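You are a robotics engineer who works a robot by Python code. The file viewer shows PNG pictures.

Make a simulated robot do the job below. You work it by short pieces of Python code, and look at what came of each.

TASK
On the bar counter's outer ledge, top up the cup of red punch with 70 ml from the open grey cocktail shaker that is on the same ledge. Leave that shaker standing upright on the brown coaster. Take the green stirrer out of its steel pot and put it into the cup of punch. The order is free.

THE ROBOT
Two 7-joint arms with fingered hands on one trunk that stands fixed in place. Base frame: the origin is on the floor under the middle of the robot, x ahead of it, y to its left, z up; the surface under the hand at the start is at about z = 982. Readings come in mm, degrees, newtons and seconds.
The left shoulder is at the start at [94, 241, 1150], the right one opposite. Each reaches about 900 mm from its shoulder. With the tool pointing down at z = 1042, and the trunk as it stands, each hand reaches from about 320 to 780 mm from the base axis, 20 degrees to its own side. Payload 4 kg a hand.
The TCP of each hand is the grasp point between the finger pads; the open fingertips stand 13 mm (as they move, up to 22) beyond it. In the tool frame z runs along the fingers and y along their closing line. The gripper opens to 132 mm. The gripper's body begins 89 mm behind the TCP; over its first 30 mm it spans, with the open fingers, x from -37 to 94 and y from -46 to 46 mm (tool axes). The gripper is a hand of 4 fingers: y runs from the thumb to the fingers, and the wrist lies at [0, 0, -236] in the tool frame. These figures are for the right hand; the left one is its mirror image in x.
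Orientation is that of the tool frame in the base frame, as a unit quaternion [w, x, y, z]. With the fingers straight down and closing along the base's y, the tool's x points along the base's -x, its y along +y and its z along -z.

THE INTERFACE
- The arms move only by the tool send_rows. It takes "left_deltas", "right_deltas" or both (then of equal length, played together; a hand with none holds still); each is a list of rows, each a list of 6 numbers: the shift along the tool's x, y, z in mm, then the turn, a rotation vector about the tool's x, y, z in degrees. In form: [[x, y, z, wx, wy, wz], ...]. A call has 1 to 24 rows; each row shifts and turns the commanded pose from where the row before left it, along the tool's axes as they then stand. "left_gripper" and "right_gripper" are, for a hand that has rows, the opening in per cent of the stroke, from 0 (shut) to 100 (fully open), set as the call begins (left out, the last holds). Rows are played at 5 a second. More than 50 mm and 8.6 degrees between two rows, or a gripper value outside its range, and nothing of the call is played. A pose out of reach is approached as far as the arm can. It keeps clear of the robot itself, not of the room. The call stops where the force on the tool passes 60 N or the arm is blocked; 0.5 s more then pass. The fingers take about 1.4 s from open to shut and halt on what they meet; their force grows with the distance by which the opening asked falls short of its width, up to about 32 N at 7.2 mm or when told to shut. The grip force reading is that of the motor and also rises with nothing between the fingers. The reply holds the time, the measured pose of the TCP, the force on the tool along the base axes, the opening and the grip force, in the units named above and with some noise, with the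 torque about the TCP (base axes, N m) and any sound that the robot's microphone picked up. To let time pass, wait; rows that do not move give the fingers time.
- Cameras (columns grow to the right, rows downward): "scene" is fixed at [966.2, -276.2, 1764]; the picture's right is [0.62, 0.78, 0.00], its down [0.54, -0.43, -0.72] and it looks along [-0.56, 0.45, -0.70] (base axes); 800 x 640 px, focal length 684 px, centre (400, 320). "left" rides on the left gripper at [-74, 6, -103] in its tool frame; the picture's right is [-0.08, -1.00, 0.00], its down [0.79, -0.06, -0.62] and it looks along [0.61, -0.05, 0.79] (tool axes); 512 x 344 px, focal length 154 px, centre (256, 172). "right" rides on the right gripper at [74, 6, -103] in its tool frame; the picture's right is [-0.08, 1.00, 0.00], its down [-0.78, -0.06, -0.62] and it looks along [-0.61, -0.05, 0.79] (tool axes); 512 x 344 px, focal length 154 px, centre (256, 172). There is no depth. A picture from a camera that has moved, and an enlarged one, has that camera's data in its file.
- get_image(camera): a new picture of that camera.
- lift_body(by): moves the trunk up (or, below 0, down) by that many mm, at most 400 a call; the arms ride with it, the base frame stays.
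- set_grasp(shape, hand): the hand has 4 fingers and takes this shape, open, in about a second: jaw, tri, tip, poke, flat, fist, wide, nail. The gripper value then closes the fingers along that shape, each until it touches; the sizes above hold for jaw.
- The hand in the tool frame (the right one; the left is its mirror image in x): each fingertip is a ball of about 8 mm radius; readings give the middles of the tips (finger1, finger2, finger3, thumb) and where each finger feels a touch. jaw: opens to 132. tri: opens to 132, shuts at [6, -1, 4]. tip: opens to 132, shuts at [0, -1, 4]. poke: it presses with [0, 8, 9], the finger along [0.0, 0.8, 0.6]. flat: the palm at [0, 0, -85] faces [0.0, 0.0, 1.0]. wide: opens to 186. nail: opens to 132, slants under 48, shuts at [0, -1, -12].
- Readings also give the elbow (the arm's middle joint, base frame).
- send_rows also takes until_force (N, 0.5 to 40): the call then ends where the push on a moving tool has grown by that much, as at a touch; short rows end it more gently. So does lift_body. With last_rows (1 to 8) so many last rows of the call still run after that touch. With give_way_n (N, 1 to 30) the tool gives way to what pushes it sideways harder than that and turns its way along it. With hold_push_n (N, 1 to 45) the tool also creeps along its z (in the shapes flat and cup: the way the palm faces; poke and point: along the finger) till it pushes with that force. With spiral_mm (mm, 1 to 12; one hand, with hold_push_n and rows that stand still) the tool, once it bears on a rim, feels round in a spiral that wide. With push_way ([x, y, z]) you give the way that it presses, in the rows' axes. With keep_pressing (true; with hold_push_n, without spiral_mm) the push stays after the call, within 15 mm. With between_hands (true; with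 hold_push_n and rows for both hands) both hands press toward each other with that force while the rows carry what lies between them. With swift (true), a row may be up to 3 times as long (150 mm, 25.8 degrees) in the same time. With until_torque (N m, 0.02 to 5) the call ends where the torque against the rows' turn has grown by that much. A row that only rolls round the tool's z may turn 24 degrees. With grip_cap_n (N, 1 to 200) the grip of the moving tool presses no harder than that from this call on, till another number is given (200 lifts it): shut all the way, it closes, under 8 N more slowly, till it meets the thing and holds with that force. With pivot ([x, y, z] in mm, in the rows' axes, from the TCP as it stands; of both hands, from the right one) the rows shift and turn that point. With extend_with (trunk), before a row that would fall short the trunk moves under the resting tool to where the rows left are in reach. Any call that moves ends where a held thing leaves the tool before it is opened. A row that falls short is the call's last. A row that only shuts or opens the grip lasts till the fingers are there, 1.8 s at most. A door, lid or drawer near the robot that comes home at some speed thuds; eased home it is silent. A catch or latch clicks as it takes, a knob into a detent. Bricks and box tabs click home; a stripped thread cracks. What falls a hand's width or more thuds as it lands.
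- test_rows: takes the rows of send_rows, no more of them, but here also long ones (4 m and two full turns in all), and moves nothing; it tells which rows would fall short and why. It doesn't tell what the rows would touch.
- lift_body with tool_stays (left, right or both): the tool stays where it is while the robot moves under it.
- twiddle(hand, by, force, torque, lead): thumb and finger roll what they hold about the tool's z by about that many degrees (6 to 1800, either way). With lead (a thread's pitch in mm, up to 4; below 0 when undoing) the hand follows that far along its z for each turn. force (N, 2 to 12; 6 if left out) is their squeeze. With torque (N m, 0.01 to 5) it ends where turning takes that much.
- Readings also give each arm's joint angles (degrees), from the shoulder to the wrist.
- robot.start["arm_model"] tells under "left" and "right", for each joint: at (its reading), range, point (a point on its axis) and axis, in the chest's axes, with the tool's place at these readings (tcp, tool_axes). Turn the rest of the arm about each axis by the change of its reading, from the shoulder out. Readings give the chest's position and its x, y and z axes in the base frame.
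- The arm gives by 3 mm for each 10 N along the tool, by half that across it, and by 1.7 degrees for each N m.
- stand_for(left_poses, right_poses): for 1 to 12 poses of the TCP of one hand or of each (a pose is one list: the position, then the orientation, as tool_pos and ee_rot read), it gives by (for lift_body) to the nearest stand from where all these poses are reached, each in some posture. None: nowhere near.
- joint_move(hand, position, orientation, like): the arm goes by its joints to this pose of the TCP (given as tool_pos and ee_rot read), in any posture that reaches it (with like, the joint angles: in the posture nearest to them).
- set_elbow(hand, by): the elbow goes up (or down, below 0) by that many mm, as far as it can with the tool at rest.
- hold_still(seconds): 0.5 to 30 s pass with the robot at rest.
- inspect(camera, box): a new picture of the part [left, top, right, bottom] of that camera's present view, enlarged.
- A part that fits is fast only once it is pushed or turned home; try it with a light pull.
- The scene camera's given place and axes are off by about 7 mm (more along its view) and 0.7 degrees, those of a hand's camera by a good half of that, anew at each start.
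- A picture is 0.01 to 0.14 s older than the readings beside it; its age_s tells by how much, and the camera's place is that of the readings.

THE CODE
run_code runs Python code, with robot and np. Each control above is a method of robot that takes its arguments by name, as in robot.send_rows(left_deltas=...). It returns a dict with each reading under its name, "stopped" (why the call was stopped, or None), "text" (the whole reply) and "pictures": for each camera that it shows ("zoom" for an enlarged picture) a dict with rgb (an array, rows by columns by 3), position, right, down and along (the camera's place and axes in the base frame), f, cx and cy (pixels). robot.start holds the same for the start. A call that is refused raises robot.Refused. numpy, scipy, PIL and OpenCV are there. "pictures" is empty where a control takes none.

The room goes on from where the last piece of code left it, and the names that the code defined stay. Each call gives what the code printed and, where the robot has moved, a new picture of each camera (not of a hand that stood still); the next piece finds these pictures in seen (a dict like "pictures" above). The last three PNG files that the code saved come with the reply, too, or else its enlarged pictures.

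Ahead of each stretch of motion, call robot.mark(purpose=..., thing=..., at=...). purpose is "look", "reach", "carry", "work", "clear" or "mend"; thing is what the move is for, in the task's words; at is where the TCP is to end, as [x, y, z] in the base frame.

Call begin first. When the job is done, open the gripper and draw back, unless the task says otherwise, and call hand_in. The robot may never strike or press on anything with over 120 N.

Request:
begin()

```text
The code runs in /workdir/runs/start0.
t: 0.0
left_tool_pos: [514.3, 409.9, 1290.3]
left_ee_rot: [0.0, 0.0, 1.0, -0.001]
left_wrist_force: [-0.4, -0.4, 0.2]
left_moment: [0.01, -0.01, 0.02]
left_opening: 132.0
left_gripper_force: 0.0
left_shape: jaw
left_fingertips: [[-23.1, 74.3, 4.6], [0.5, 73.2, 5.4], [22.7, 74.1, 5.1], [0.0, -75.8, 4.0]]
left_joint angles: [169.4, 1.4, -30.9, 65.2, 9.3, -96.3, 61.4]
left_elbow: [240.7, 264.9, 1462.3]
right_tool_pos: [458.9, -19.1, 1374.6]
right_ee_rot: [0.0, -0.001, 1.0, 0.0]
right_wrist_force: [-0.4, -0.6, 0.2]
right_moment: [0.0, 0.0, 0.03]
right_opening: 131.8
right_gripper_force: 0.0
right_shape: jaw
right_fingertips: [[22.3, 73.4, 5.3], [-0.2, 73.3, 4.4], [-23.7, 74.3, 4.2], [0.3, -74.8, 3.4]]
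right_joint angles: [165.8, -2.8, 53.0, 47.4, -19.1, -114.2, -47.0]
right_elbow: [250.1, -197.7, 1454.4]
trunk travel left (down, up): [-164.0, 187.0]
chest position: [74.2, 1.1, 1152.5]
chest axes: [[0.9852, -0.0002, -0.1713], [0.0002, 1.0, 0.0], [0.1713, 0.0, 0.9852]]
at 0 s; pictures: scene, right, left
```

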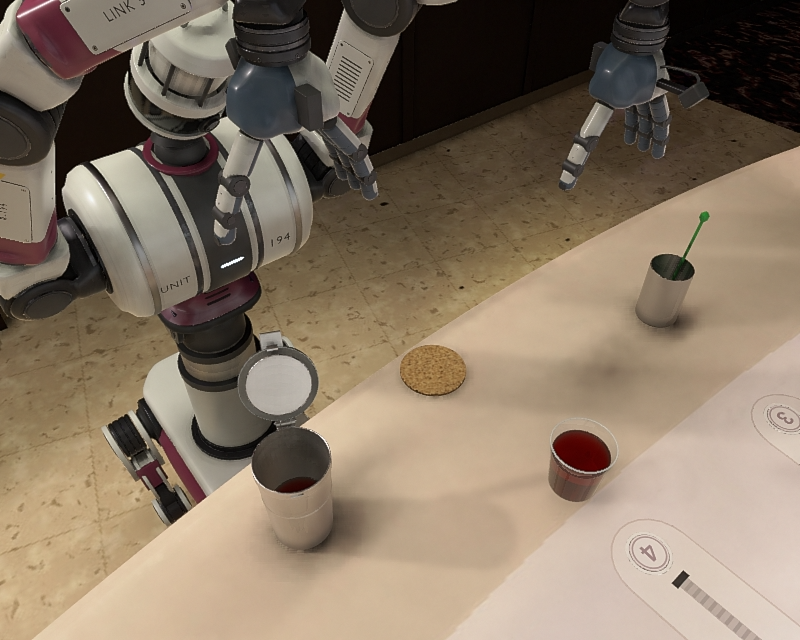

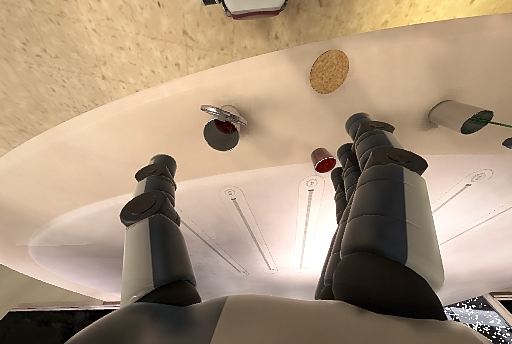

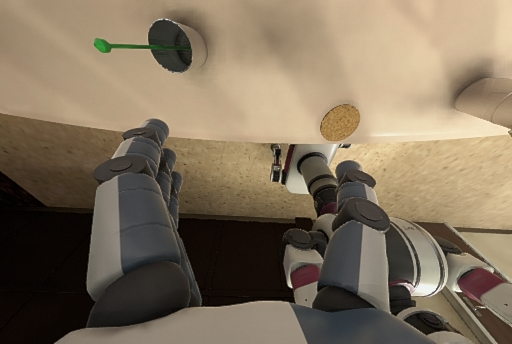

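```python
from PIL import Image
import json
print(robot.start.keys())
for k,v in robot.start['pictures'].items():
    print(k,{a:b for a,b in v.items() if a!='rgb'})
print(json.dumps(robot.start['arm_model'],default=lambda o:np.array(o).tolist()))
S0=robot.start['pictures']
Z={}
Z['shaker']=robot.inspect(camera='scene',box=[190,320,410,560])['pictures']['zoom']
Z['cup']=robot.inspect(camera='scene',box=[515,400,650,510])['pictures']['zoom']
Z['pot']=robot.inspect(camera='scene',box=[600,200,760,340])['pictures']['zoom']
for k,v in Z.items():
    print(k,v['rgb'].shape,{a:b for a,b in v.items() if a!='rgb'})
```

```text
dict_keys(['stopped', 'text', 't', 'left_tool_pos', 'left_ee_rot', 'left_wrist_force', 'left_moment', 'left_opening', 'left_gripper_force', 'left_shape', 'left_fingertips', 'left_joint angles', 'left_elbow', 'right_tool_pos', 'right_ee_rot', 'right_wrist_force', 'right_moment', 'right_opening', 'right_gripper_force', 'right_shape', 'right_fingertips', 'right_joint angles', 'right_elbow', 'trunk travel left (down, up)', 'chest position', 'chest axes', 'pictures', 'arm_model'])
scene {'position': array([ 966.2, -276.2, 1764. ]), 'right': array([0.6237, 0.7817, 0.    ]), 'down': array([ 0.5449, -0.4348, -0.7169]), 'along': array([-0.5604,  0.4471, -0.6971]), 'f': 683.6, 'cx': 400.0, 'cy': 320.0, 'age_s': 0.079}
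right {'position': array([ 387. ,  -12.7, 1477.6]), 'right': array([0.0764, 0.9971, 0.    ]), 'down': array([ 0.7841, -0.06  ,  0.6178]), 'along': array([ 0.616 , -0.0472, -0.7864]), 'f': 153.6, 'cx': 256.0, 'cy': 172.0, 'age_s': 0.028}
left {'position': array([ 589.5,  415.3, 1393.1]), 'right': array([ 7.620e-02, -9.971e-01, -3.000e-04]), 'down': array([-0.7853, -0.0603,  0.6162]), 'along': array([-0.6144, -0.0467, -0.7876]), 'f': 153.6, 'cx': 256.0, 'cy': 172.0, 'age_s': 0.034}
{"left": {"at": [169.4, 1.37, -30.9, 65.23, 9.28, -96.29, 61.36], "range": [[-66.0, 170.0], [-23.0, 147.0], [-147.0, 147.0], [2.0, 144.0], [-164.0, 164.0], [-115.0, 115.0], [-172.0, 172.0]], "point": [[20.0, 170.2, 0.0], [20.0, 241.2, 0.0], [38.9, 243.6, 101.2], [108.7, 265.0, 332.1], [188.3, 307.4, 387.5], [369.4, 410.0, 443.0], [378.9, 410.0, 388.8]], "axis": [[0.0, -1.0, 0.0], [-0.9829, 0.0, 0.184], [-0.1839, -0.0239, -0.9826], [-0.5086, 0.8578, 0.0743], [-0.8408, -0.4762, -0.2575], [0.472, -0.8778, 0.082], [-0.1714, -0.0001, 0.9852]], "slides": [false, false, false, false, false, false, false], "tcp": [410.0, 410.0, 210.1], "tool_axes": [[-0.9852, 0.0003, -0.1714], [0.0002, 1.0, 0.0002], [0.1714, 0.0001, -0.9852]]}, "right": {"at": [165.82, -2.84, 53.04, 47.44, -19.09, -114.19, -47.05], "range": [[-66.0, 170.0], [-23.0, 147.0], [-147.0, 147.0], [2.0, 144.0], [-164.0, 164.0], [-115.0, 115.0], [-172.0, 172.0]], "point": [[20.0, -170.2, 0.0], [20.0, -241.2, 0.0], [45.2, -236.1, 99.7], [121.4, -199.9, 326.7], [174.7, -152.2, 404.8], [301.2, -18.4, 516.4], [310.7, -18.4, 462.2]], "axis": [[0.0, -1.0, 0.0], [0.9695, 0.0, -0.2449], [0.2446, 0.0496, 0.9684], [-0.782, 0.6005, 0.1668], [0.5876, 0.6213, 0.5183], [0.6711, -0.7321, 0.1167], [0.1714, 0.0001, -0.9852]], "slides": [false, false, false, false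, false, false, false], "tcp": [341.8, -18.4, 283.6], "tool_axes": [[-0.9852, 0.0002, -0.1714], [0.0002, 1.0, 0.0001], [0.1714, 0.0001, -0.9852]]}}
shaker (640, 800, 3) {'position': array([ 966.2, -276.2, 1764. ]), 'right': array([0.6237, 0.7817, 0.    ]), 'down': array([ 0.5449, -0.4348, -0.7169]), 'along': array([-0.5604,  0.4471, -0.6971]), 'f': 1822.8, 'cx': 666.7, 'cy': 0.0, 'age_s': 0.079}
cup (640, 800, 3) {'position': array([ 966.2, -276.2, 1764. ]), 'right': array([0.6237, 0.7817, 0.    ]), 'down': array([ 0.5449, -0.4348, -0.7169]), 'along': array([-0.5604,  0.4471, -0.6971]), 'f': 3977.0, 'cx': -661.8, 'cy': -465.5, 'age_s': 0.079}
pot (640, 800, 3) {'position': array([ 966.2, -276.2, 1764. ]), 'right': array([0.6237, 0.7817, 0.    ]), 'down': array([ 0.5449, -0.4348, -0.7169]), 'along': array([-0.5604,  0.4471, -0.6971]), 'f': 3124.8, 'cx': -880.0, 'cy': 548.6, 'age_s': 0.079}
at 0 s; pictures: 002_zoom.png, 003_zoom.png, 004_zoom.png
```

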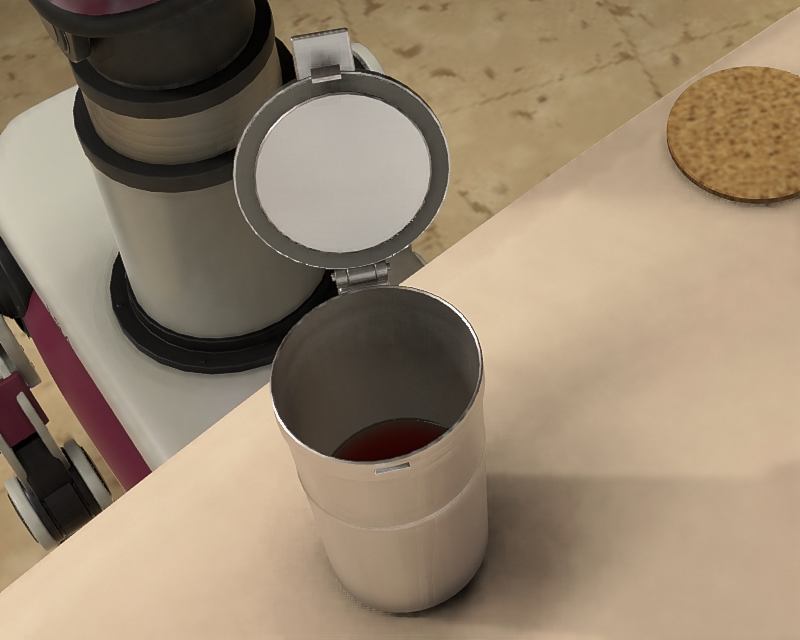

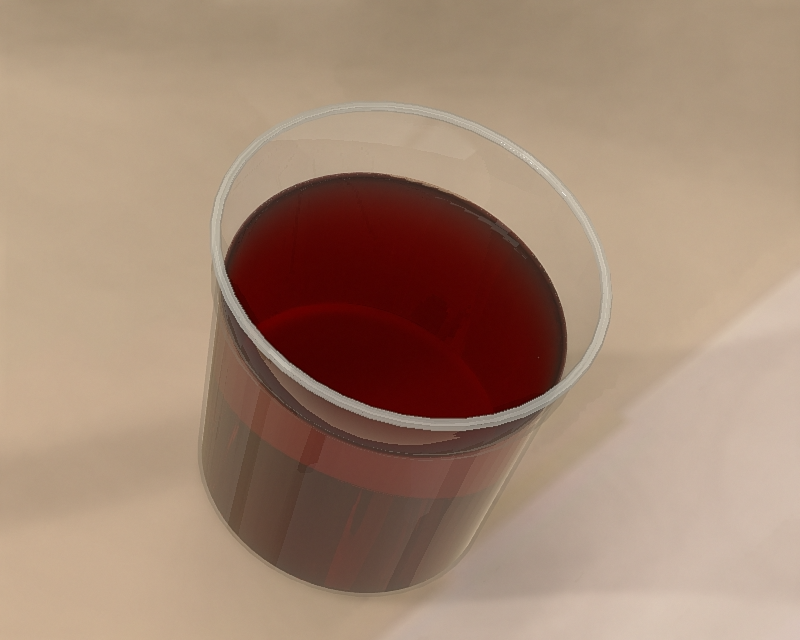

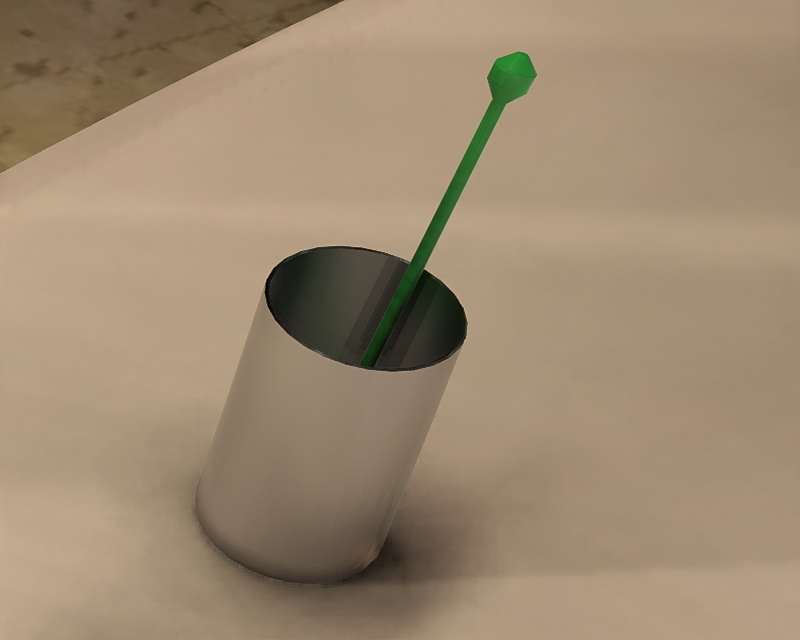

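```python
Z['r_shaker']=robot.inspect(camera='right',box=[180,90,270,160])['pictures']['zoom']
Z['r_cup']=robot.inspect(camera='right',box=[285,130,365,190])['pictures']['zoom']
Z['l_pot']=robot.inspect(camera='left',box=[85,0,225,95])['pictures']['zoom']
for k,v in Z.items():
    print(k,v['rgb'].shape,v['f'],v['cx'],v['cy'])
```

```text
shaker (640, 800, 3) 1822.8 666.7 0.0
cup (640, 800, 3) 3977.0 -661.8 -465.5
pot (640, 800, 3) 3124.8 -880.0 548.6
r_shaker (344, 512, 3) 754.7 408.3 403.0
r_cup (344, 512, 3) 880.5 -139.6 240.8
l_pot (344, 512, 3) 556.1 621.7 622.8
at 0 s; pictures: 005_zoom.png, 006_zoom.png, 007_zoom.png
```

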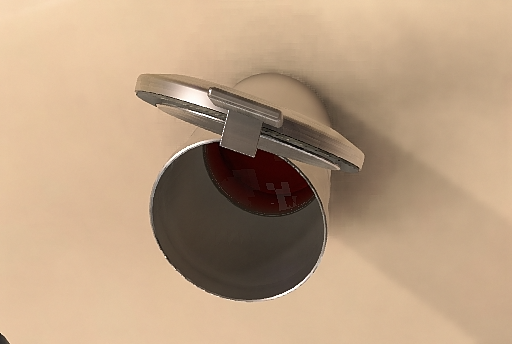

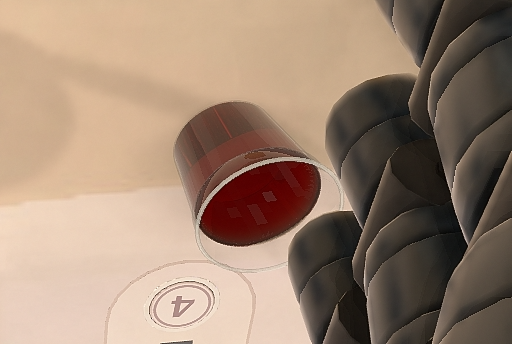

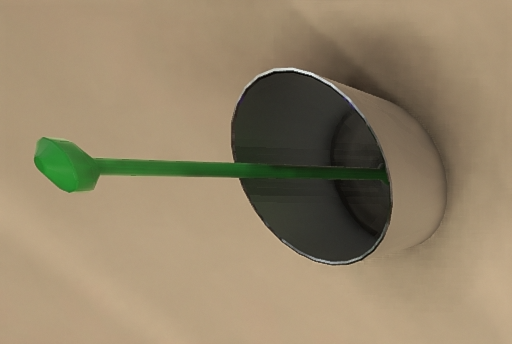

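```python
from scipy.optimize import least_squares
from scipy.spatial.transform import Rotation as Rot
import cv2
def ray(c,u,v):
    d=np.array(c['along'])+(u-c['cx'])/c['f']*np.array(c['right'])+(v-c['cy'])/c['f']*np.array(c['down'])
    return np.array(c['position'],float),d/np.linalg.norm(d)
def onz(c,u,v,z):
    p,d=ray(c,u,v); return p+d*(z-p[2])/d[2]
def proj(c,P):
    P=np.atleast_2d(P)-np.array(c['position'])
    zz=P@c['along']
    return np.stack([c['cx']+c['f']*(P@c['right'])/zz,c['cy']+c['f']*(P@c['down'])/zz],1)
def tri(obs):
    A=np.zeros((3,3));b=np.zeros(3);R=[]
    for c,u,v in obs:
        p,d=ray(c,u,v);M=np.eye(3)-np.outer(d,d);A+=M;b+=M@p;R.append((p,M))
    x=np.linalg.solve(A,b)
    return x,[round(float(np.linalg.norm(M@(x-p))),1) for p,M in R]
def circ_on(c,pts,z):
    P=np.array([onz(c,u,v,z)[:2] for u,v in pts])
    f=lambda q:np.hypot(P[:,0]-q[0],P[:,1]-q[1])-q[2]
    r=least_squares(f,[*P.mean(0),30]); return r.x.round(1),round(float(np.std(r.fun)),2)
def circ_multi(obs,x0):
    def f(q):
        out=[]
        for c,pts in obs:
            P=np.array([onz(c,u,v,q[2])[:2] for u,v in pts])
            out+=list(np.hypot(P[:,0]-q[0],P[:,1]-q[1])-q[3])
        return out
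    r=least_squares(f,x0); return r.x.round(1),round(float(np.std(r.fun)),2)
sh_rim=[(272,385),(285,340),(320,303),(390,286),(440,299),(472,330),(484,370),(472,412),(430,450),(370,463),(320,453),(285,425)]
sh_rim_r=[(150,210),(160,172),(195,142),(305,176),(327,225),(315,268),(285,293),(250,301),(205,290),(168,258)]
cup_rim=[(215,225),(232,170),(290,122),(375,105),(460,122),(540,168),(592,235),(607,295),(590,355),(530,408),(450,425),(380,416),(300,380),(240,312)]
cup_rim_r=[(197,225),(208,198),(240,171),(290,158),(325,170),(343,198),(285,263),(250,270),(210,258)]
pot_rim=[(265,290),(280,261),(340,246),(395,256),(445,285),(467,325),(450,356),(400,371),(340,361),(290,333)]
pot_rim_l=[(231,135),(243,92),(285,68),(330,82),(372,130),(391,195),(378,245),(335,265),(285,243),(246,195)]
print('shaker',circ_multi([(Z['shaker'],sh_rim),(Z['r_shaker'],sh_rim_r)],[500,-100,1130,45]))
print('cup',circ_multi([(Z['cup'],cup_rim),(Z['r_cup'],cup_rim_r)],[600,100,1060,40]))
print('pot',circ_multi([(Z['pot'],pot_rim),(Z['l_pot'],pot_rim_l)],[500,400,1080,30]))
print('knob',tri([(Z['pot'],512,77),(Z['l_pot'],65,165)]))
print('coaster',tri([(S0['scene'],433,369.5),(S0['right'],329,71),(S0['left'],340,122)]))
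for z in (975,982,990):
    print(z,'sh base',circ_on(Z['shaker'],[(330,575),(360,601),(405,612),(450,599),(480,570)],z),
      'cup base',circ_on(Z['cup'],[(200,470),(220,520),(280,572),(360,595),(420,586),(455,565)],z),
      'pot base',circ_on(Z['pot'],[(196,510),(212,545),(260,574),(310,583),(355,574),(378,553)],z))
Z['coaster']=robot.inspect(camera='scene',box=[380,325,490,415])['pictures']['zoom']
Z['sh_top']=robot.inspect(camera='scene',box=[225,400,360,510])['pictures']['zoom']
Z['sh_bot']=robot.inspect(camera='scene',box=[230,460,365,570])['pictures']['zoom']
```

```text
shaker (array([ 547.1, -103.5, 1123.9,   44.1]), 5.04)
cup (array([ 716.2,  211.2, 1060.1,   41.8]), 3.99)
pot (array([ 589.9,  549. , 1092.6,   32.4]), 5.0)
knob (array([ 586.02436563,  605.77116055, 1154.98485908]), [6.9, 6.9])
coaster (array([453.71066089, 184.52418267, 986.65817781]), [9.8, 11.3, 7.0])
975 sh base (array([539.6, -93.5,  41.1]), 0.38) cup base (array([715.5, 217.9,  32.5]), 0.1) pot base (array([586.5, 572.7,  32.8]), 0.32)
982 sh base (array([543.4, -95.1,  40.7]), 0.38) cup base (array([717.8, 213.5,  32.2]), 0.1) pot base (array([589.8, 565.1,  32.5]), 0.31)
990 sh base (array([547.7, -97. ,  40.3]), 0.37) cup base (array([720.3, 208.5,  31.9]), 0.1) pot base (array([593.7, 556.5,  32.2]), 0.31)
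at 0 s; pictures: 008_zoom.png, 009_zoom.png, 010_zoom.png
```

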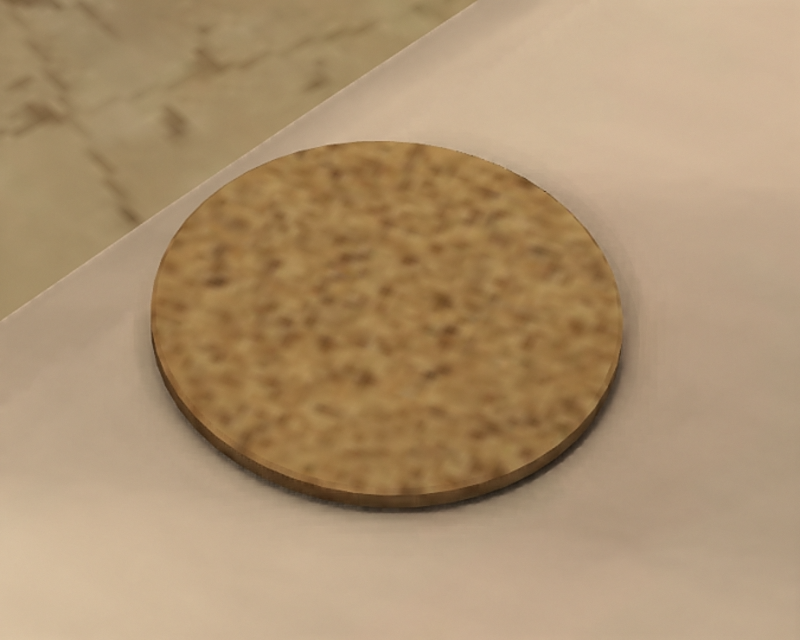

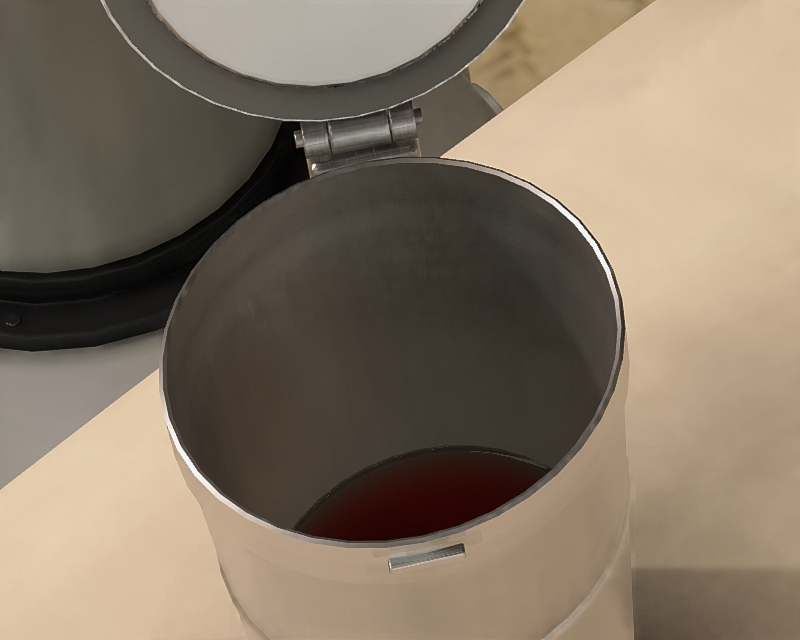

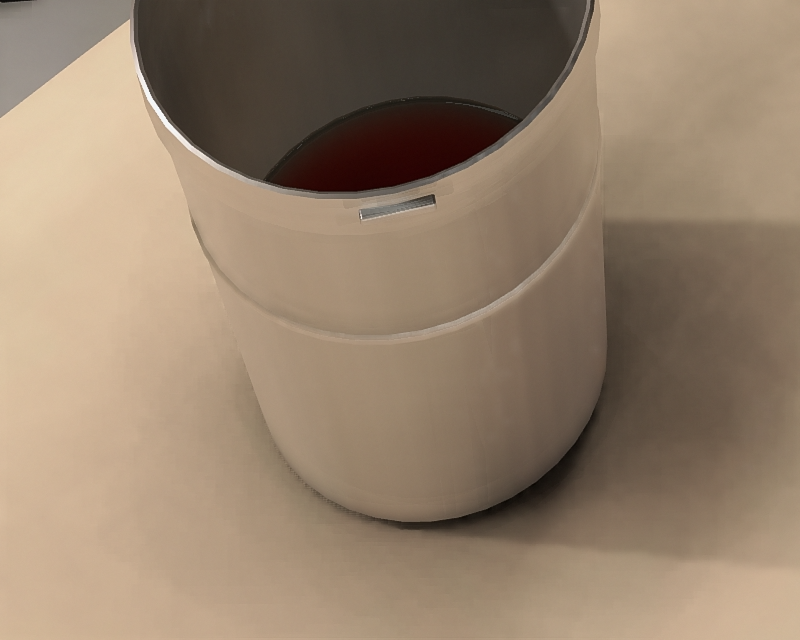

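```python
def Rq(q): return Rot.from_quat([q[1],q[2],q[3],q[0]]).as_matrix()
def qR(R):
    x,y,z,w=Rot.from_matrix(R).as_quat(); return [w,x,y,z]
def tips(r,h):
    return np.array(r[h+'_tool_pos'])+np.array(r[h+'_fingertips'])@Rq(r[h+'_ee_rot']).T
Z['rt']=robot.inspect(camera='scene',box=[200,120,400,270])['pictures']['zoom']
Z['lt']=robot.inspect(camera='scene',box=[545,90,685,200])['pictures']['zoom']
from PIL import ImageDraw
def overlay(c,curves,name,pts=None,scale=1):
    im=Image.fromarray(np.array(c['rgb']).astype(np.uint8))
    if scale!=1: im=im.resize((im.width*scale,im.height*scale),Image.LANCZOS)
    d=ImageDraw.Draw(im)
    for P in curves:
        uv=proj(c,P)*scale
        d.line([tuple(x) for x in uv],fill=(0,255,255),width=1)
    if pts is not None:
        for P,r in pts:
            u,v=proj(c,P)[0]*scale; rr=r*c['f']*scale/((np.array(P)-c['position'])@c['along'])
            d.ellipse([u-rr,v-rr,u+rr,v+rr],outline=(255,255,0))
    im.save(name)
overlay(Z['rt'],[],'a.png',[(p,8) for p in tips(robot.start,'right')])
overlay(Z['lt'],[],'b.png',[(p,8) for p in tips(robot.start,'left')])
print(proj(Z['rt'],tips(robot.start,'right')),proj(Z['lt'],tips(robot.start,'left')))
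for z in (1124,1130,1136):
    c=circ_on(Z['shaker'],sh_rim,z); print(z,c,circ_on(Z['r_shaker'],sh_rim_r,z))
    hp=onz(Z['sh_top'],358,133,z+4); lp=onz(Z['sh_top'],427,557,z-6)
    print(hp,lp,np.degrees(np.arctan2(*(lp-hp)[1::-1])))
    a=onz(Z['sh_top'],297,140,z+4);b=onz(Z['sh_top'],422,115,z+4);print(np.degrees(np.arctan2(*(b-a)[1::-1]))-90)
print(tri([(Z['shaker'],320,33),(Z['r_shaker'],246,98)]))
```

```text
[[526.16221188 252.53989058]
 [575.16574644 286.93238903]
 [631.99829444 325.17540882]
 [ 56.32215742 502.96192189]] [[568.95977074 374.18214114]
 [483.28328256 337.98716874]
 [411.01747954 298.39439964]
 [ 59.06749098 550.44143446]]
1124 (array([550.2, -97.9,  44. ]), 0.78) (array([ 543.9, -110. ,   43.8]), 0.28)
[ 505.52311421  -78.31281451 1128.        ] [ 589.36296019 -116.66505275 1118.        ] -24.58155655329413
-24.20559600897937
1130 (array([554.1, -99.6,  43.5]), 0.77) (array([ 541.2, -108.4,   43.1]), 0.28)
[ 509.86912256  -80.17967475 1134.        ] [ 592.86299461 -118.14680149 1124.        ] -24.582627690152876
-24.20559600897954
1136 (array([ 558. , -101.3,   43.1]), 0.77) (array([ 538.6, -106.7,   42.3]), 0.27)
[ 514.21513092  -82.04653499 1140.        ] [ 596.36302904 -119.62855022 1130.        ] -24.583720869643322
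-24.205596008979512
(array([ 458.03771705,  -63.28528042, 1228.81379716]), [7.1, 7.1])
at 0 s; pictures: a.png, b.png
```

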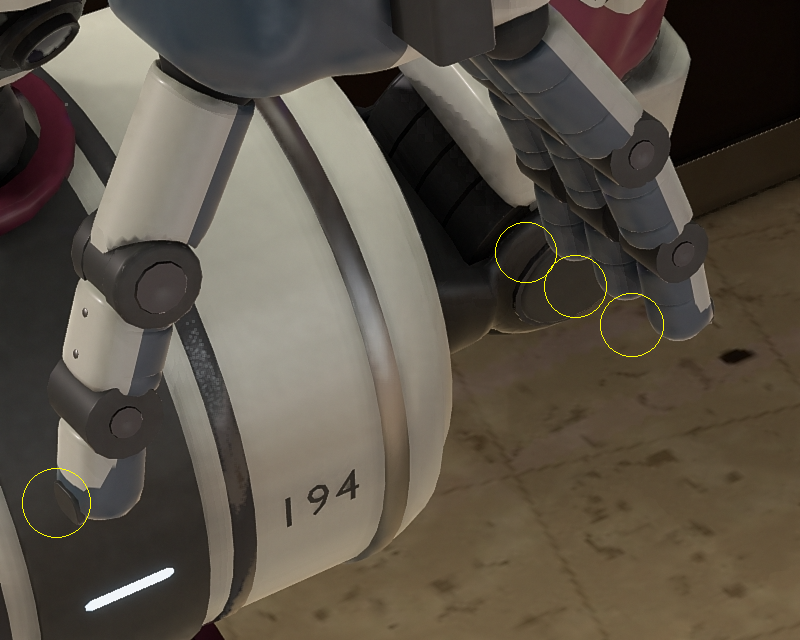

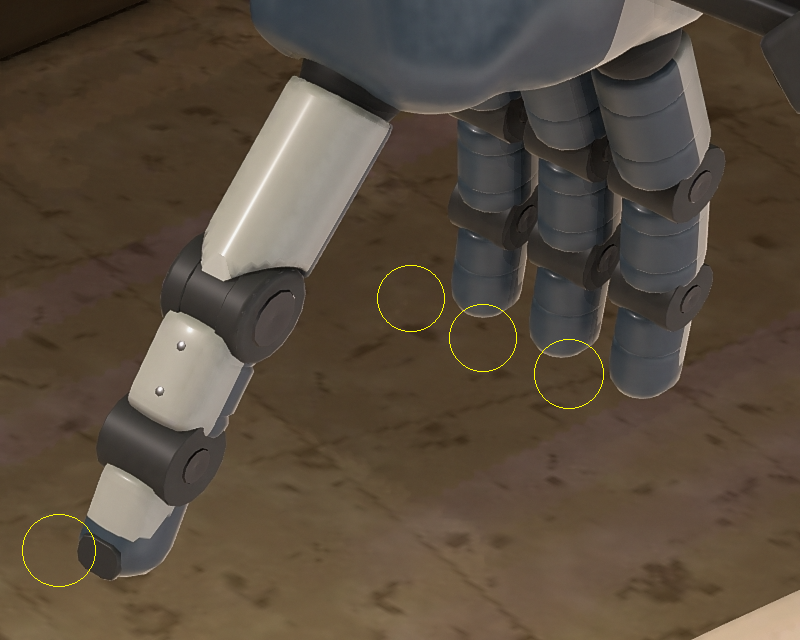

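```python
Z['r_coaster']=robot.inspect(camera='right',box=[290,42,370,100])['pictures']['zoom']
Z['l_coaster']=robot.inspect(camera='left',box=[300,95,380,150])['pictures']['zoom']
Z['l_shaker']=robot.inspect(camera='left',box=[432,70,512,135])['pictures']['zoom']
Z['r_pot']=robot.inspect(camera='right',box=[420,85,512,150])['pictures']['zoom']
def show(names,fn='m.png'):
    ims=[np.array(Z[n]['rgb']) if isinstance(n,str) else n for n in names]
    while len(ims)%2: ims.append(np.zeros_like(ims[0]))
    Image.fromarray(np.vstack([np.hstack(ims[i:i+2]) for i in range(0,len(ims),2)]).astype(np.uint8)).save(fn)
show(['r_coaster','l_coaster','l_shaker','r_pot'])
```

```text
at 0 s; pictures: m.png
```

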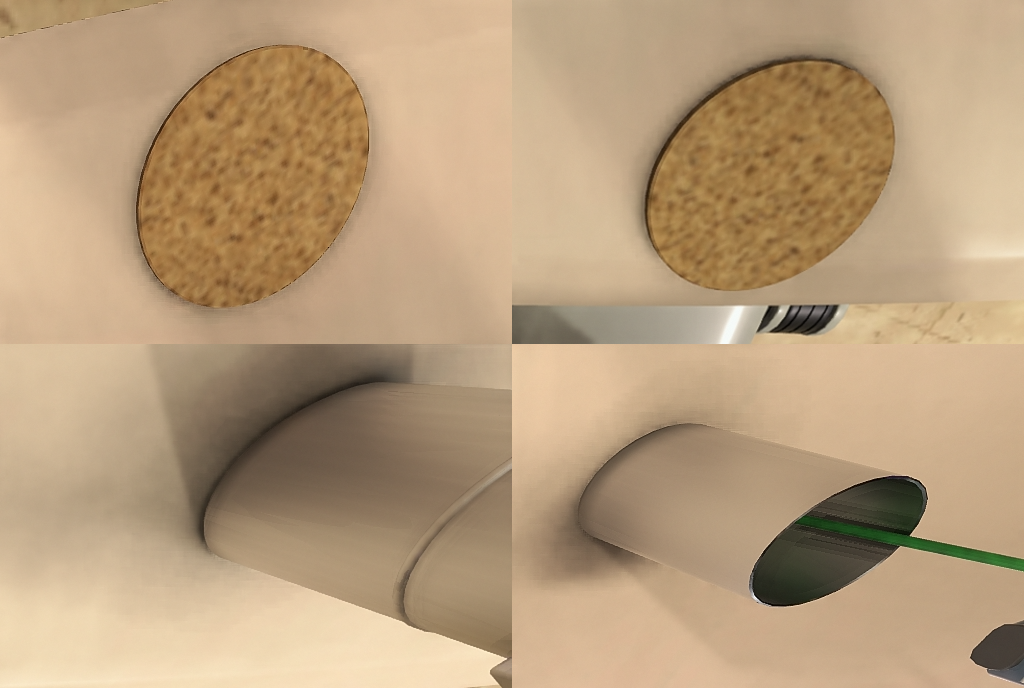

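```python
def corr(c,e):
    # e: dpos (camera axes), rotvec deg (camera axes)
    A=np.stack([c['right'],c['down'],c['along']],1).astype(float)
    U,_,Vt=np.linalg.svd(A);A=U@Vt
    B=A@Rot.from_rotvec(np.radians(e[3:6])).as_matrix()
    o=dict(c);o['position']=np.array(c['position'])+A@e[:3];o['right'],o['down'],o['along']=B.T
    return o
def circle(x,y,z,r,n=120):
    t=np.linspace(0,2*np.pi,n+1);return np.stack([x+r*np.cos(t),y+r*np.sin(t),np.full(n+1,z)],1)
def circ_res(c,pts,x,y,z,r):
    # distance in mm at the object, perpendicular to the view
    C=proj(c,circle(x,y,z,r,360));pts=np.array(pts,float)
    out=[]
    for p in pts:
        i=np.argmin(((C[:-1]-p)**2).sum(1));t=C[(i+1)%360]-C[(i-1)%360];t/=np.linalg.norm(t)
        d=p-C[i];out.append(t[0]*d[1]-t[1]*d[0])
    return np.array(out)*((np.array([x,y,z])-c['position'])@c['along'])/c['f']
off=lambda P,dx,dy:[(u-dx,v-dy) for u,v in P]
CIR=[ # cam, picture, points, object, z name, r name
('scene',Z['shaker'],sh_rim,'sh','sh_z','sh_r'),
('right',Z['r_shaker'],sh_rim_r,'sh','sh_z','sh_r'),
('scene',Z['sh_bot'],[(290,468),(330,501),(415,522),(480,512),(550,472),(590,425)],'sh','zt','sh_rb'),
('right',Z['r_shaker'],[(240,82),(270,73),(300,82),(320,102)],'sh','zt','sh_rb'),
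('left',Z['l_shaker'],off([(205,525),(222,480),(265,433),(320,399),(365,384)],0,344),'sh','zt','sh_rb'),
('scene',Z['cup'],cup_rim,'cup','cup_z','cup_r'),
('right',Z['r_cup'],cup_rim_r,'cup','cup_z','cup_r'),
('scene',Z['cup'],[(200,470),(220,520),(280,572),(360,595),(420,586),(455,565)],'cup','zt','cup_rb'),
('right',Z['r_cup'],[(175,148),(184,125),(205,108),(235,101),(257,106)],'cup','zt','cup_rb'),
('scene',Z['pot'],pot_rim,'pot','pot_z','pot_r'),
('left',Z['l_pot'],pot_rim_l,'pot','pot_z','pot_r'),
('right',Z['r_pot'],off([(751,590),(770,548),(830,501),(905,476),(927,492),(905,545),(840,590),(775,606)],512,344),'pot','pot_z','pot_r'),
('scene',Z['pot'],[(196,510),(212,545),(260,574),(310,583),(355,574),(378,553)],'pot','zt','pot_rb'),
('left',Z['l_pot'],[(420,122),(440,160),(446,200),(435,232)],'pot','zt','pot_rb'),
('right',Z['r_pot'],off([(579,515),(595,475),(635,440),(680,424)],512,344),'pot','zt','pot_rb'),
('scene',Z['coaster'],[(152,310),(185,220),(270,160),(380,141),(490,164),(585,230),(622,320),(590,410),(500,477),(400,495),(290,474),(195,412)],'co','co_z','co_r'),
('right',Z['r_coaster'],[(139,205),(160,132),(215,70),(285,45),(345,70),(369,140),(345,225),(290,286),(220,308),(160,276)],'co','co_z','co_r'),
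('left',Z['l_coaster'],off([(649,205),(672,145),(735,86),(810,61),(870,80),(895,140),(870,212),(805,272),(730,290),(670,263)],512,0),'co','co_z','co_r'),
]
PTS=[('scene',Z['pot'],(512,77),'knob'),('left',Z['l_pot'],(65,165),'knob'),
('scene',Z['shaker'],(320,33),'tab'),('right',Z['r_shaker'],(246,98),'tab'),
('scene',S0['scene'],(649,552),'four'),('right',Z['r_cup'],(183,304),'four')]
FIX=[('scene',Z['rt'],uv,P) for uv,P in zip([(573,230),(625,266),(681,308),(102,482)],tips(robot.start,'right'))]+\
    [('scene',Z['lt'],uv,P) for uv,P in zip([(645,364),(566,322),(486,283),(127,535)],tips(robot.start,'left'))]
V0=dict(scene=np.zeros(6),left=np.zeros(6),right=np.zeros(6),sh=[545,-100],cup=[716,211],pot=[590,550],co=[454,184],
 sh_z=[1124],sh_r=[44],sh_rb=[40],cup_z=[1060],cup_r=[42],cup_rb=[32],pot_z=[1092],pot_r=[32],pot_rb=[32],co_z=[987],co_r=[50],zt=[982],
 knob=[586,605,1155],tab=[458,-63,1228],four=[800,200,982])
def bundle(V0,extra=None):
    keys=list(V0);sz=[len(V0[k]) for k in keys]
    def unpack(x):
        o={};i=0
        for k,n in zip(keys,sz): o[k]=x[i:i+n];i+=n
        return o
    def f(x,verbose=False):
        V=unpack(x);out=[]
        for cam,c,pts,o,zn,rn in CIR:
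            r=circ_res(corr(c,V[cam]),pts,*V[o],V[zn][0],V[rn][0]);w=1.2 if zn=='zt' else 0.7
            out+=list(r/w)
            if verbose: print(cam,o,zn,r.round(1))
        for cam,c,uv,n in PTS:
            cc=corr(c,V[cam]);r=(proj(cc,V[n])[0]-uv)*np.linalg.norm(V[n]-cc['position'])/c['f'];out+=list(r/1.0)
            if verbose: print(cam,n,r.round(1))
        for cam,c,uv,P in FIX:
            cc=corr(c,V[cam]);r=(proj(cc,P)[0]-uv)*np.linalg.norm(P-cc['position'])/c['f'];out+=list(r/2.0)
            if verbose: print(cam,'fix',r.round(1))
        out+=list(V['scene']/[5,5,8,.5,.5,.5])+list(V['left']/[3,3,4,.3,.3,.3])+list(V['right']/[3,3,4,.3,.3,.3])
        out+=[(V['zt'][0]-982)/2,(V['co_z'][0]-V['zt'][0]-4.5)/1]
        if extra: out+=extra(V)
        return np.array(out)
    r=least_squares(f,np.concatenate([np.array(V0[k],float) for k in keys]),diff_step=None,x_scale=1.0,loss='soft_l1')
    f(r.x,True)
    return unpack(r.x)
V=bundle(V0)
for k,v in V.items(): print(k,np.round(v,2))
```

```text
scene sh sh_z [-0.1  0.2  1.2  0.1 -0.4 -0.8  0.3  1.2  1.  -0.4 -0.6 -0.4]
right sh sh_z [-0.  -0.1  0.5 -0.4  0.4 -0.1 -0.2  0.2  0.1 -0.3]
scene sh zt [ 1.1  0.5 -0.3 -0.3 -0.1  0.7]
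right sh zt [ 0.4  0.1 -0.3 -0.9]
left sh zt [-0.4  0.   0.3 -0.3 -0.1]
scene cup cup_z [ 0.   0.4  0.2  0.2 -0.1  0.   0.   0.2 -0.1 -0.  -0.   0.1  0.4 -0.4]
right cup cup_z [-0.1  0.1  0.  -0.1 -1.3  0.5 -0.4 -0.3 -0.1]
scene cup zt [ 0.6  0.4 -0.2 -0.1  0.3  0.8]
right cup zt [-0.6 -0.2 -0.3 -0.6 -0.1]
scene pot pot_z [ 0.2  0.4 -0.  -0.1 -0.1  0.2  0.2  0.3 -0.1 -0.3]
left pot pot_z [-0.  -0.3  0.1  0.5 -0.1 -0.3  0.1  0.2 -0.2  0.1]
right pot pot_z [ 0.4 -0.4 -1.   0.4 -0.5  0.5 -0.4 -0.5]
scene pot zt [-0.3  0.5  0.  -0.2 -0.2  0.2]
left pot zt [ 0.4 -1.2 -0.7  0.3]
right pot zt [-0.3  0.5  0.8  0.2]
scene co co_z [-0.1  0.2  0.3  0.  -0.4 -0.2  0.1 -0.1  0.4  0.3 -0.2 -0.3]
right co co_z [ 0.2  0.5  0.3  0.1 -0.  -0.   0.3  0.8  0.4 -0.8]
left co co_z [ 0.4 -0.4 -0.8  0.2  0.  -0.5 -0.4  0.4 -0.1 -0.9]
scene knob [ 0.2 -0. ]
left knob [0.1 0. ]
scene tab [ 0.1 -0. ]
right tab [-0.1 -0. ]
scene four [ 0.1 -0.1]
right four [-0.1 -0. ]
scene fix [0.5 0.6]
scene fix [-0.1  0.3]
scene fix [ 0.3 -0.5]
scene fix [ 0.4 -0.6]
scene fix [-0.  -0.6]
scene fix [-2.   0.7]
scene fix [-0.3  0.4]
scene fix [ 0.9 -0.1]
scene [-8.28  1.8   5.3  -0.15 -0.29 -0.52]
left [-1.35 -0.34  4.65  0.   -0.03 -0.15]
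right [ 0.79 -0.08  5.53 -0.05  0.13  0.14]
sh [ 546.61 -107.78]
cup [711.65 200.97]
pot [580.87 549.35]
co [452.14 181.23]
sh_z [1121.88]
sh_r [43.48]
sh_rb [35.66]
cup_z [1065.53]
cup_r [40.45]
cup_rb [30.61]
pot_z [1083.03]
pot_r [32.55]
pot_rb [32.2]
co_z [987.88]
co_r [49.63]
zt [983.35]
knob [ 578.39  599.03 1154.  ]
tab [ 458.13  -68.13 1225.7 ]
four [ 837.76  189.31 1000.87]
at 0 s; pictures: none, as the robot has not moved
```

```python
cS=lambda c:corr(c,V['scene']); cL=lambda c:corr(c,V['left']); cR=lambda c:corr(c,V['right'])
def fit_zr(obs,xy,x0):
    r=least_squares(lambda q:np.concatenate([circ_res(c,p,*xy,q[0],q[1]) for c,p in obs]),x0);return r.x.round(2),r.fun.round(1)
liq=[(226,272),(250,217),(300,183),(355,173),(420,183),(480,208),(535,258),(562,315),(566,350)]
print('cup liq',fit_zr([(cS(Z['cup']),liq)],V['cup'],[1045,36]))
r=least_squares(lambda q:circ_res(cS(Z['cup']),cup_rim,q[0],q[1],V['cup_z'][0],q[2]),[711,201,40]);print(r.x)
liqr=[(201,228),(215,241),(245,246),(285,234),(312,208),(321,182)]
print('cup liq r',fit_zr([(cR(Z['r_cup']),liqr)],V['cup'],[1045,36]))
shl=[(296,527),(340,486),(400,456),(460,446),(510,452),(548,467)]
shlr=[(203,152),(212,180),(240,207),(275,216),(300,210),(315,198)]
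print('sh liq',fit_zr([(cS(Z['sh_top']),shl)],V['sh'],[1045,38]),fit_zr([(cR(Z['r_shaker']),shlr)],V['sh'],[1045,38]),fit_zr([(cS(Z['sh_top']),shl),(cR(Z['r_shaker']),shlr)],V['sh'],[1045,38]))
print('bead',fit_zr([(cS(Z['sh_bot']),[(212,262),(250,300),(310,328),(380,338),(450,322),(520,282),(575,225),(598,180)])],V['sh'],[1080,42]))
# silhouettes: radius as function of height
def sil(c,u,v,xy):
    p,d=ray(c,u,v);t=((np.array(xy)-p[:2])@d[:2])/(d[:2]@d[:2]);P=p+t*d
    return round(P[2],1),round(float(np.linalg.norm(P[:2]-xy)),1)
print([sil(cS(Z['sh_bot']),u,v,V['sh']) for u,v in [(135,70),(158,135),(176,175),(190,220),(215,285),(240,355),(262,415),(600,30),(599,90),(604,140),(604,220),(606,300),(607,360)]])
print([sil(cS(Z['cup']),u,v,V['cup']) for u,v in [(213,290),(207,360),(200,440),(545,425),(510,485),(470,545)]])
overlay(cS(Z['cup']),[circle(*V['cup'],V['cup_z'][0],V['cup_r'][0]),circle(*V['cup'],V['zt'][0],V['cup_rb'][0]),circle(*V['cup'],*fit_zr([(cS(Z['cup']),liq)],V['cup'],[1045,36])[0])],'a.png')
Z['hinge']=robot.inspect(camera='scene',box=[220,325,350,435])['pictures']['zoom']
Image.fromarray(Z['hinge']['rgb']).save('b.png')
```

```text
cup liq (array([1047.44,   35.83]), array([-0.4,  0. ,  0.2,  0.1, -0.3, -0. , -0. ,  0. ,  0.4]))
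[711.58049768 200.98475442  40.52024224]
cup liq r (array([1047.48,   35.87]), array([-0.2,  0.3,  0. ,  0.1, -0.4,  0.2]))
sh liq (array([1029.39,   37.2 ]), array([ 0. , -0.1, -0. ,  0.1,  0.1, -0. ])) (array([1028.44,   37.39]), array([-0.1, -0.1, -0.1,  0.1,  0.3, -0. ])) (array([1029.49,   37.09]), array([ 0.1, -0.1,  0. ,  0.1,  0.1,  0. , -0.1, -0.2, -0.3, -0.1,  0.2,
        0.1]))
bead (array([1070.12,   41.64]), array([ 0.1,  0.3,  0.2,  0.6, -0.1, -0.7, -0.4,  0. ]))
[(np.float64(1121.1), 44.5), (np.float64(1098.2), 43.5), (np.float64(1083.1), 42.1), (np.float64(1066.5), 41.7), (np.float64(1040.9), 40.2), (np.float64(1012.2), 38.8), (np.float64(986.3), 37.5), (np.float64(1099.8), 42.8), (np.float64(1079.0), 41.3), (np.float64(1060.9), 41.1), (np.float64(1030.9), 39.1), (np.float64(999.3), 37.4), (np.float64(974.5), 36.0)]
[(np.float64(1035.6), 37.0), (np.float64(1010.0), 34.3), (np.float64(979.6), 31.2), (np.float64(1030.6), 36.8), (np.float64(1005.3), 34.5), (np.float64(978.1), 31.2)]
at 0 s; pictures: a.png, b.png
```

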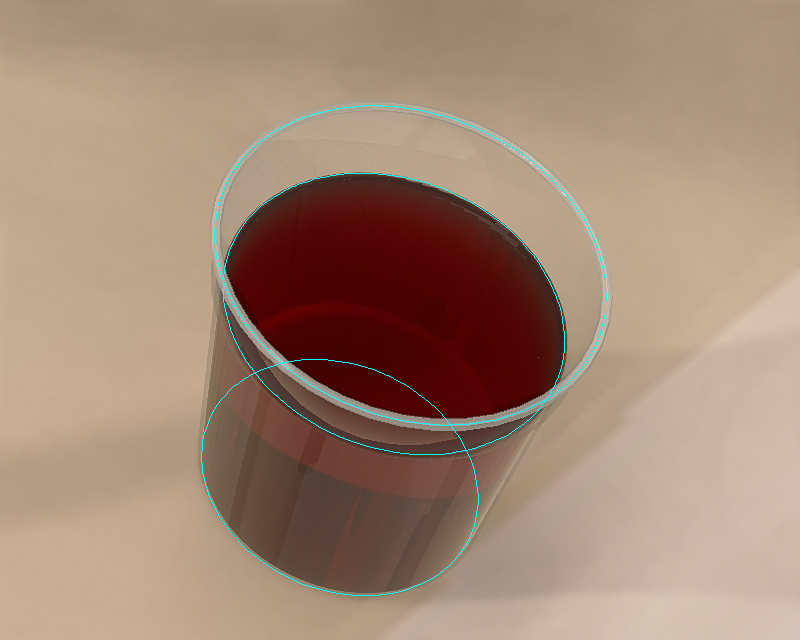

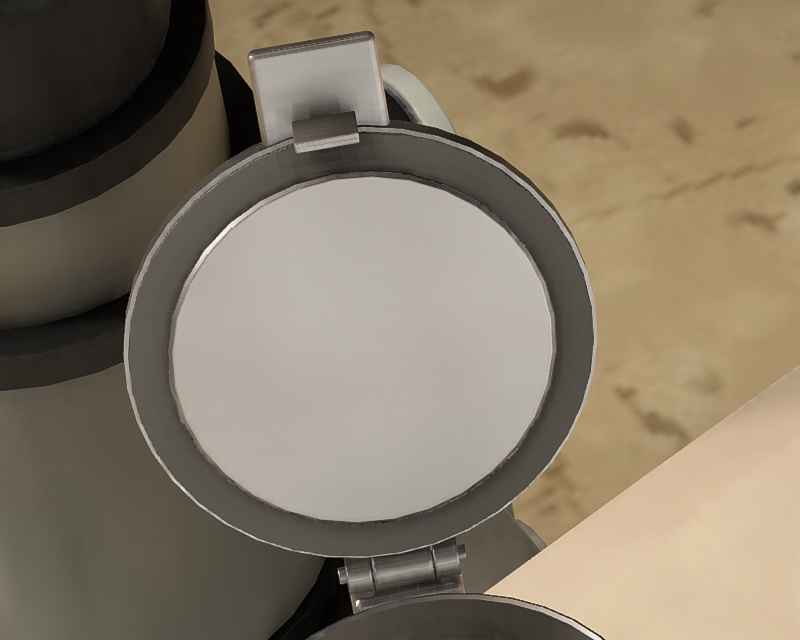

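```python
AM=robot.start['arm_model']
def fk(h,q,chest_p,chest_A):
    m=AM[h];T=np.eye(4);pts=[]
    for i in range(7):
        p=np.array(m['point'][i]);a=np.array(m['axis'][i]);a=a/np.linalg.norm(a)
        pts.append(T[:3,:3]@p+T[:3,3])
        R=Rot.from_rotvec(a*np.radians(q[i]-m['at'][i])).as_matrix();M=np.eye(4);M[:3,:3]=R;M[:3,3]=p-R@p;T=T@M
    A=np.array(chest_A).T
    P=A@(T[:3,:3]@m['tcp']+T[:3,3])+chest_p;R=A@T[:3,:3]@np.array(m['tool_axes']).T
    return P,R,np.array(pts)@A.T+chest_p
CP=np.array(robot.start['chest position']);CA=robot.start['chest axes']
print(fk('left',robot.start['left_joint angles'],CP,CA))
def ik(h,P,R,q0,cp,ca,w=0.02):
    rg=np.array(AM[h]['range']);q0=np.clip(q0,rg[:,0]+1,rg[:,1]-1)
    def f(q):
        p,r,_=fk(h,q,cp,ca);U,_,Vt=np.linalg.svd(r)
        return np.r_[p-P,200*Rot.from_matrix(U@Vt@R.T).as_rotvec(),w*(q-q0)]
    s=least_squares(f,q0,bounds=(rg[:,0],rg[:,1]));return s.x,np.linalg.norm(s.fun[:6])
Rz=lambda a:Rot.from_euler('z',a,degrees=True).as_matrix()
Ry=lambda a:Rot.from_euler('y',a,degrees=True).as_matrix()
Rx=lambda a:Rot.from_euler('x',a,degrees=True).as_matrix()
RH=np.array([[0,0,1],[0,1,0],[-1,0,0]],float) # columns x=-Z,y=+Y,z=+X
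def side(az,roll=0,pitch=0): return Rz(az)@Ry(pitch)@Rx(roll)@RH
def rows_from(P0,R0,poses):
    out=[];P=np.array(P0,float);R=R0
    for p,r in poses:
        out.append([*(R.T@(np.array(p)-P)),*np.degrees(Rot.from_matrix(R.T@r).as_rotvec())]);P=np.array(p,float);R=r
    return [[float(x) for x in r] for r in out]
def slerp(Ra,Rb,s): return Ra@Rot.from_rotvec(Rot.from_matrix(Ra.T@Rb).as_rotvec()*s).as_matrix()
def bez(Ps,s):
    Ps=[np.array(p,float) for p in Ps]
    while len(Ps)>1: Ps=[a*(1-s)+b*s for a,b in zip(Ps[:-1],Ps[1:])]
    return Ps[0]
sm=lambda s:(lambda s:s*s*(3-2*s))(np.clip(s,0,1))
CMD={'left':(np.array(robot.start['left_tool_pos']),Rq(robot.start['left_ee_rot']))}
SH=np.array(V['sh']);CUP=np.array(V['cup']);CO=np.array(V['co']);POT=np.array(V['pot']);ZT=V['zt'][0]
dirv=lambda a:np.array([np.cos(np.radians(a)),np.sin(np.radians(a)),0])
hp=onz(cS(Z['sh_top']),358,133,1126);lp=onz(cS(Z['sh_top']),427,557,1116);print(hp,lp,np.degrees(np.arctan2(*(lp-hp)[1::-1])),np.degrees(np.arctan2(*(SH-V['tab'][:2])[::-1])))
AZ=-26
G=np.array([*SH,1046])+3*dirv(AZ)
P0,R0=CMD['left']
key=[(bez([P0,G-80*dirv(AZ)],s),slerp(R0,side(AZ),s)) for s in (.25,.5,.75,1)]+[(G,side(AZ)),(G+[0,0,60],side(AZ)),
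 (np.array([711,300,1120]),side(-5)),(np.array([715,290,1103]),side(-5,80)),(np.array([711,300,1120]),side(-5)),(np.array([*CO,1100]),side(-45)),(np.array([*CO,1051]),side(-45)),(np.array([*CO,1051])-75*dirv(-45),side(-45))]
t=robot.test_rows(left_deltas=rows_from(P0,R0,key));print(t['text']);print(t.keys())
print(robot.stand_for(left_poses=[[*map(float,p),*map(float,qR(r))] for p,r in key[3:]])['text'])
for dz in (0,150):
    q=np.array(robot.start['left_joint angles'])
    for p,r in key:
        q,e=ik('left',p,r,q,CP+[0,0,dz],CA);print(dz,p.round(),q.round(),round(e,1),fk('left',q,CP+[0,0,dz],CA)[2][3].round())
```

```text
(array([ 514.2656192 ,  411.0927585 , 1289.33573998]), array([[-9.99979739e-01, -3.27612871e-04,  5.60599695e-04],
       [-2.62175817e-04,  9.99999883e-01, -5.57306702e-04],
       [-5.60494194e-04, -4.60463621e-04, -9.99979576e-01]]), array([[  93.93804   ,  171.296     , 1149.074     ],
       [  93.95224   ,  242.296     , 1149.074     ],
       [ 129.90812645,  244.74612407, 1245.53747949],
       [ 238.22863217,  266.25772105, 1461.05289119],
       [ 326.12645057,  308.66014826, 1502.02701285],
       [ 514.05301837,  411.24815762, 1525.74348109],
       [ 514.15338413,  411.21197901, 1470.71834228]]))
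[ 502.25158435  -88.71666032 1126.        ] [ 585.67981943 -125.86097801 1116.        ] -23.99981330578369 -24.134479882418997
left hand would fall short: row 1, 2, 3, 4, 5, 6, 7, 8, 9, 10, 11, 12 (row 1: the arm would meet the robot's body; short by 76.0 mm and 13.0 degrees; the last pose is in reach with the trunk moved by 50.0 mm; with extend_with the robot looks for a place from which the rows are in reach)
left fingertips at the last pose, as now bent (base frame): [[455.0, 284.0, 1074.0], [455.0, 284.0, 1051.0], [455.0, 284.0, 1028.0], [348.0, 178.0, 1050.0]]
dict_keys(['stopped', 'text', 'left hand would fall short', 'left fingertips at the last pose, as now bent (base frame)', 'pictures'])
by: 100.0
0 [ 505.  289. 1229.] [170. -23. -48.  98.  50. -83.  35.] 32.7 [ 224.  129. 1448.]
0 [ 496.  168. 1168.] [170. -23. -37. 129.  91. -76. -10.] 94.6 [ 227.  125. 1445.]
0 [ 487.   47. 1107.] [170.   7.  20. 144. 164. -47. -88.] 60.1 [ 237.  272. 1461.]
0 [ 477.  -74. 1046.] [  97.   13.   69.  139.  164. -102. -168.] 0.1 [ 434.  289. 1119.]
0 [ 549. -109. 1046.] [  92.   14.   77.  124.  164.  -87. -172.] 1.7 [ 430.  295. 1095.]
0 [ 549. -109. 1106.] [  95.   15.   80.  126.  164.  -86. -172.] 20.8 [ 432.  300. 1118.]
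0 [ 711  300 1120] [ 143.   53.   30.  118.  164.  -52. -139.] 0.1 [ 272.  507. 1278.]
0 [ 715  290 1103] [ 150.   14.   -3.  118.  163.  -67. -172.] 0.0 [ 332.  324. 1385.]
0 [ 711  300 1120] [ 149.   44.   19.  118.  162.  -55. -127.] 0.0 [ 282.  475. 1320.]
0 [ 452.  181. 1100.] [167.  38. -20. 144.  94. -67. -93.] 25.6 [ 221.  464. 1381.]
0 [ 452.  181. 1051.] [ 154.   42.  -16.  144.   97.  -71. -105.] 15.4 [ 262.  480. 1334.]
0 [ 399.  234. 1051.] [ 157.   39.  -37.  144.   81.  -84. -102.] 19.9 [ 253.  471. 1352.]
150 [ 505.  289. 1229.] [170. -23. -33. 123.  62. -53.  20.] 8.8 [ 227.  124. 1594.]
150 [ 496.  168. 1168.] [170. -23. -10. 144. 128. -46. -35.] 21.8 [ 230.  113. 1588.]
150 [ 487.   47. 1107.] [  81.   38.   73.  144.  164.  -87. -172.] 27.0 [ 365.  430. 1197.]
150 [ 477.  -74. 1046.] [  71.   17.   63.  122.  138.  -91. -169.] 0.0 [ 383.  314. 1126.]
150 [ 549. -109. 1046.] [  75.   13.   68.  110.  144.  -81. -165.] 0.0 [ 397.  291. 1143.]
150 [ 549. -109. 1106.] [  80.   14.   73.  117.  151.  -83. -170.] 0.0 [ 410.  297. 1173.]
150 [ 711  300 1120] [  87.   62.   75.  110.  145.  -51. -150.] 0.0 [ 275.  531. 1250.]
150 [ 715  290 1103] [ 125.   13.   -1.  108.  163.  -83. -172.] 0.0 [ 410.  319. 1414.]
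150 [ 711  300 1120] [ 124.   38.   18.  110.  151.  -71. -116.] 0.0 [ 358.  446. 1388.]
150 [ 452.  181. 1100.] [ 127.   42.   -6.  138.  100.  -81. -119.] 0.0 [ 332.  475. 1388.]
150 [ 452.  181. 1051.] [ 115.   42.   -0.  131.   99.  -83. -120.] 0.0 [ 349.  470. 1338.]
150 [ 399.  234. 1051.] [ 117.   47.  -14.  132.   87.  -89. -120.] 0.0 [ 323.  496. 1341.]
at 0 s; pictures: scene
```

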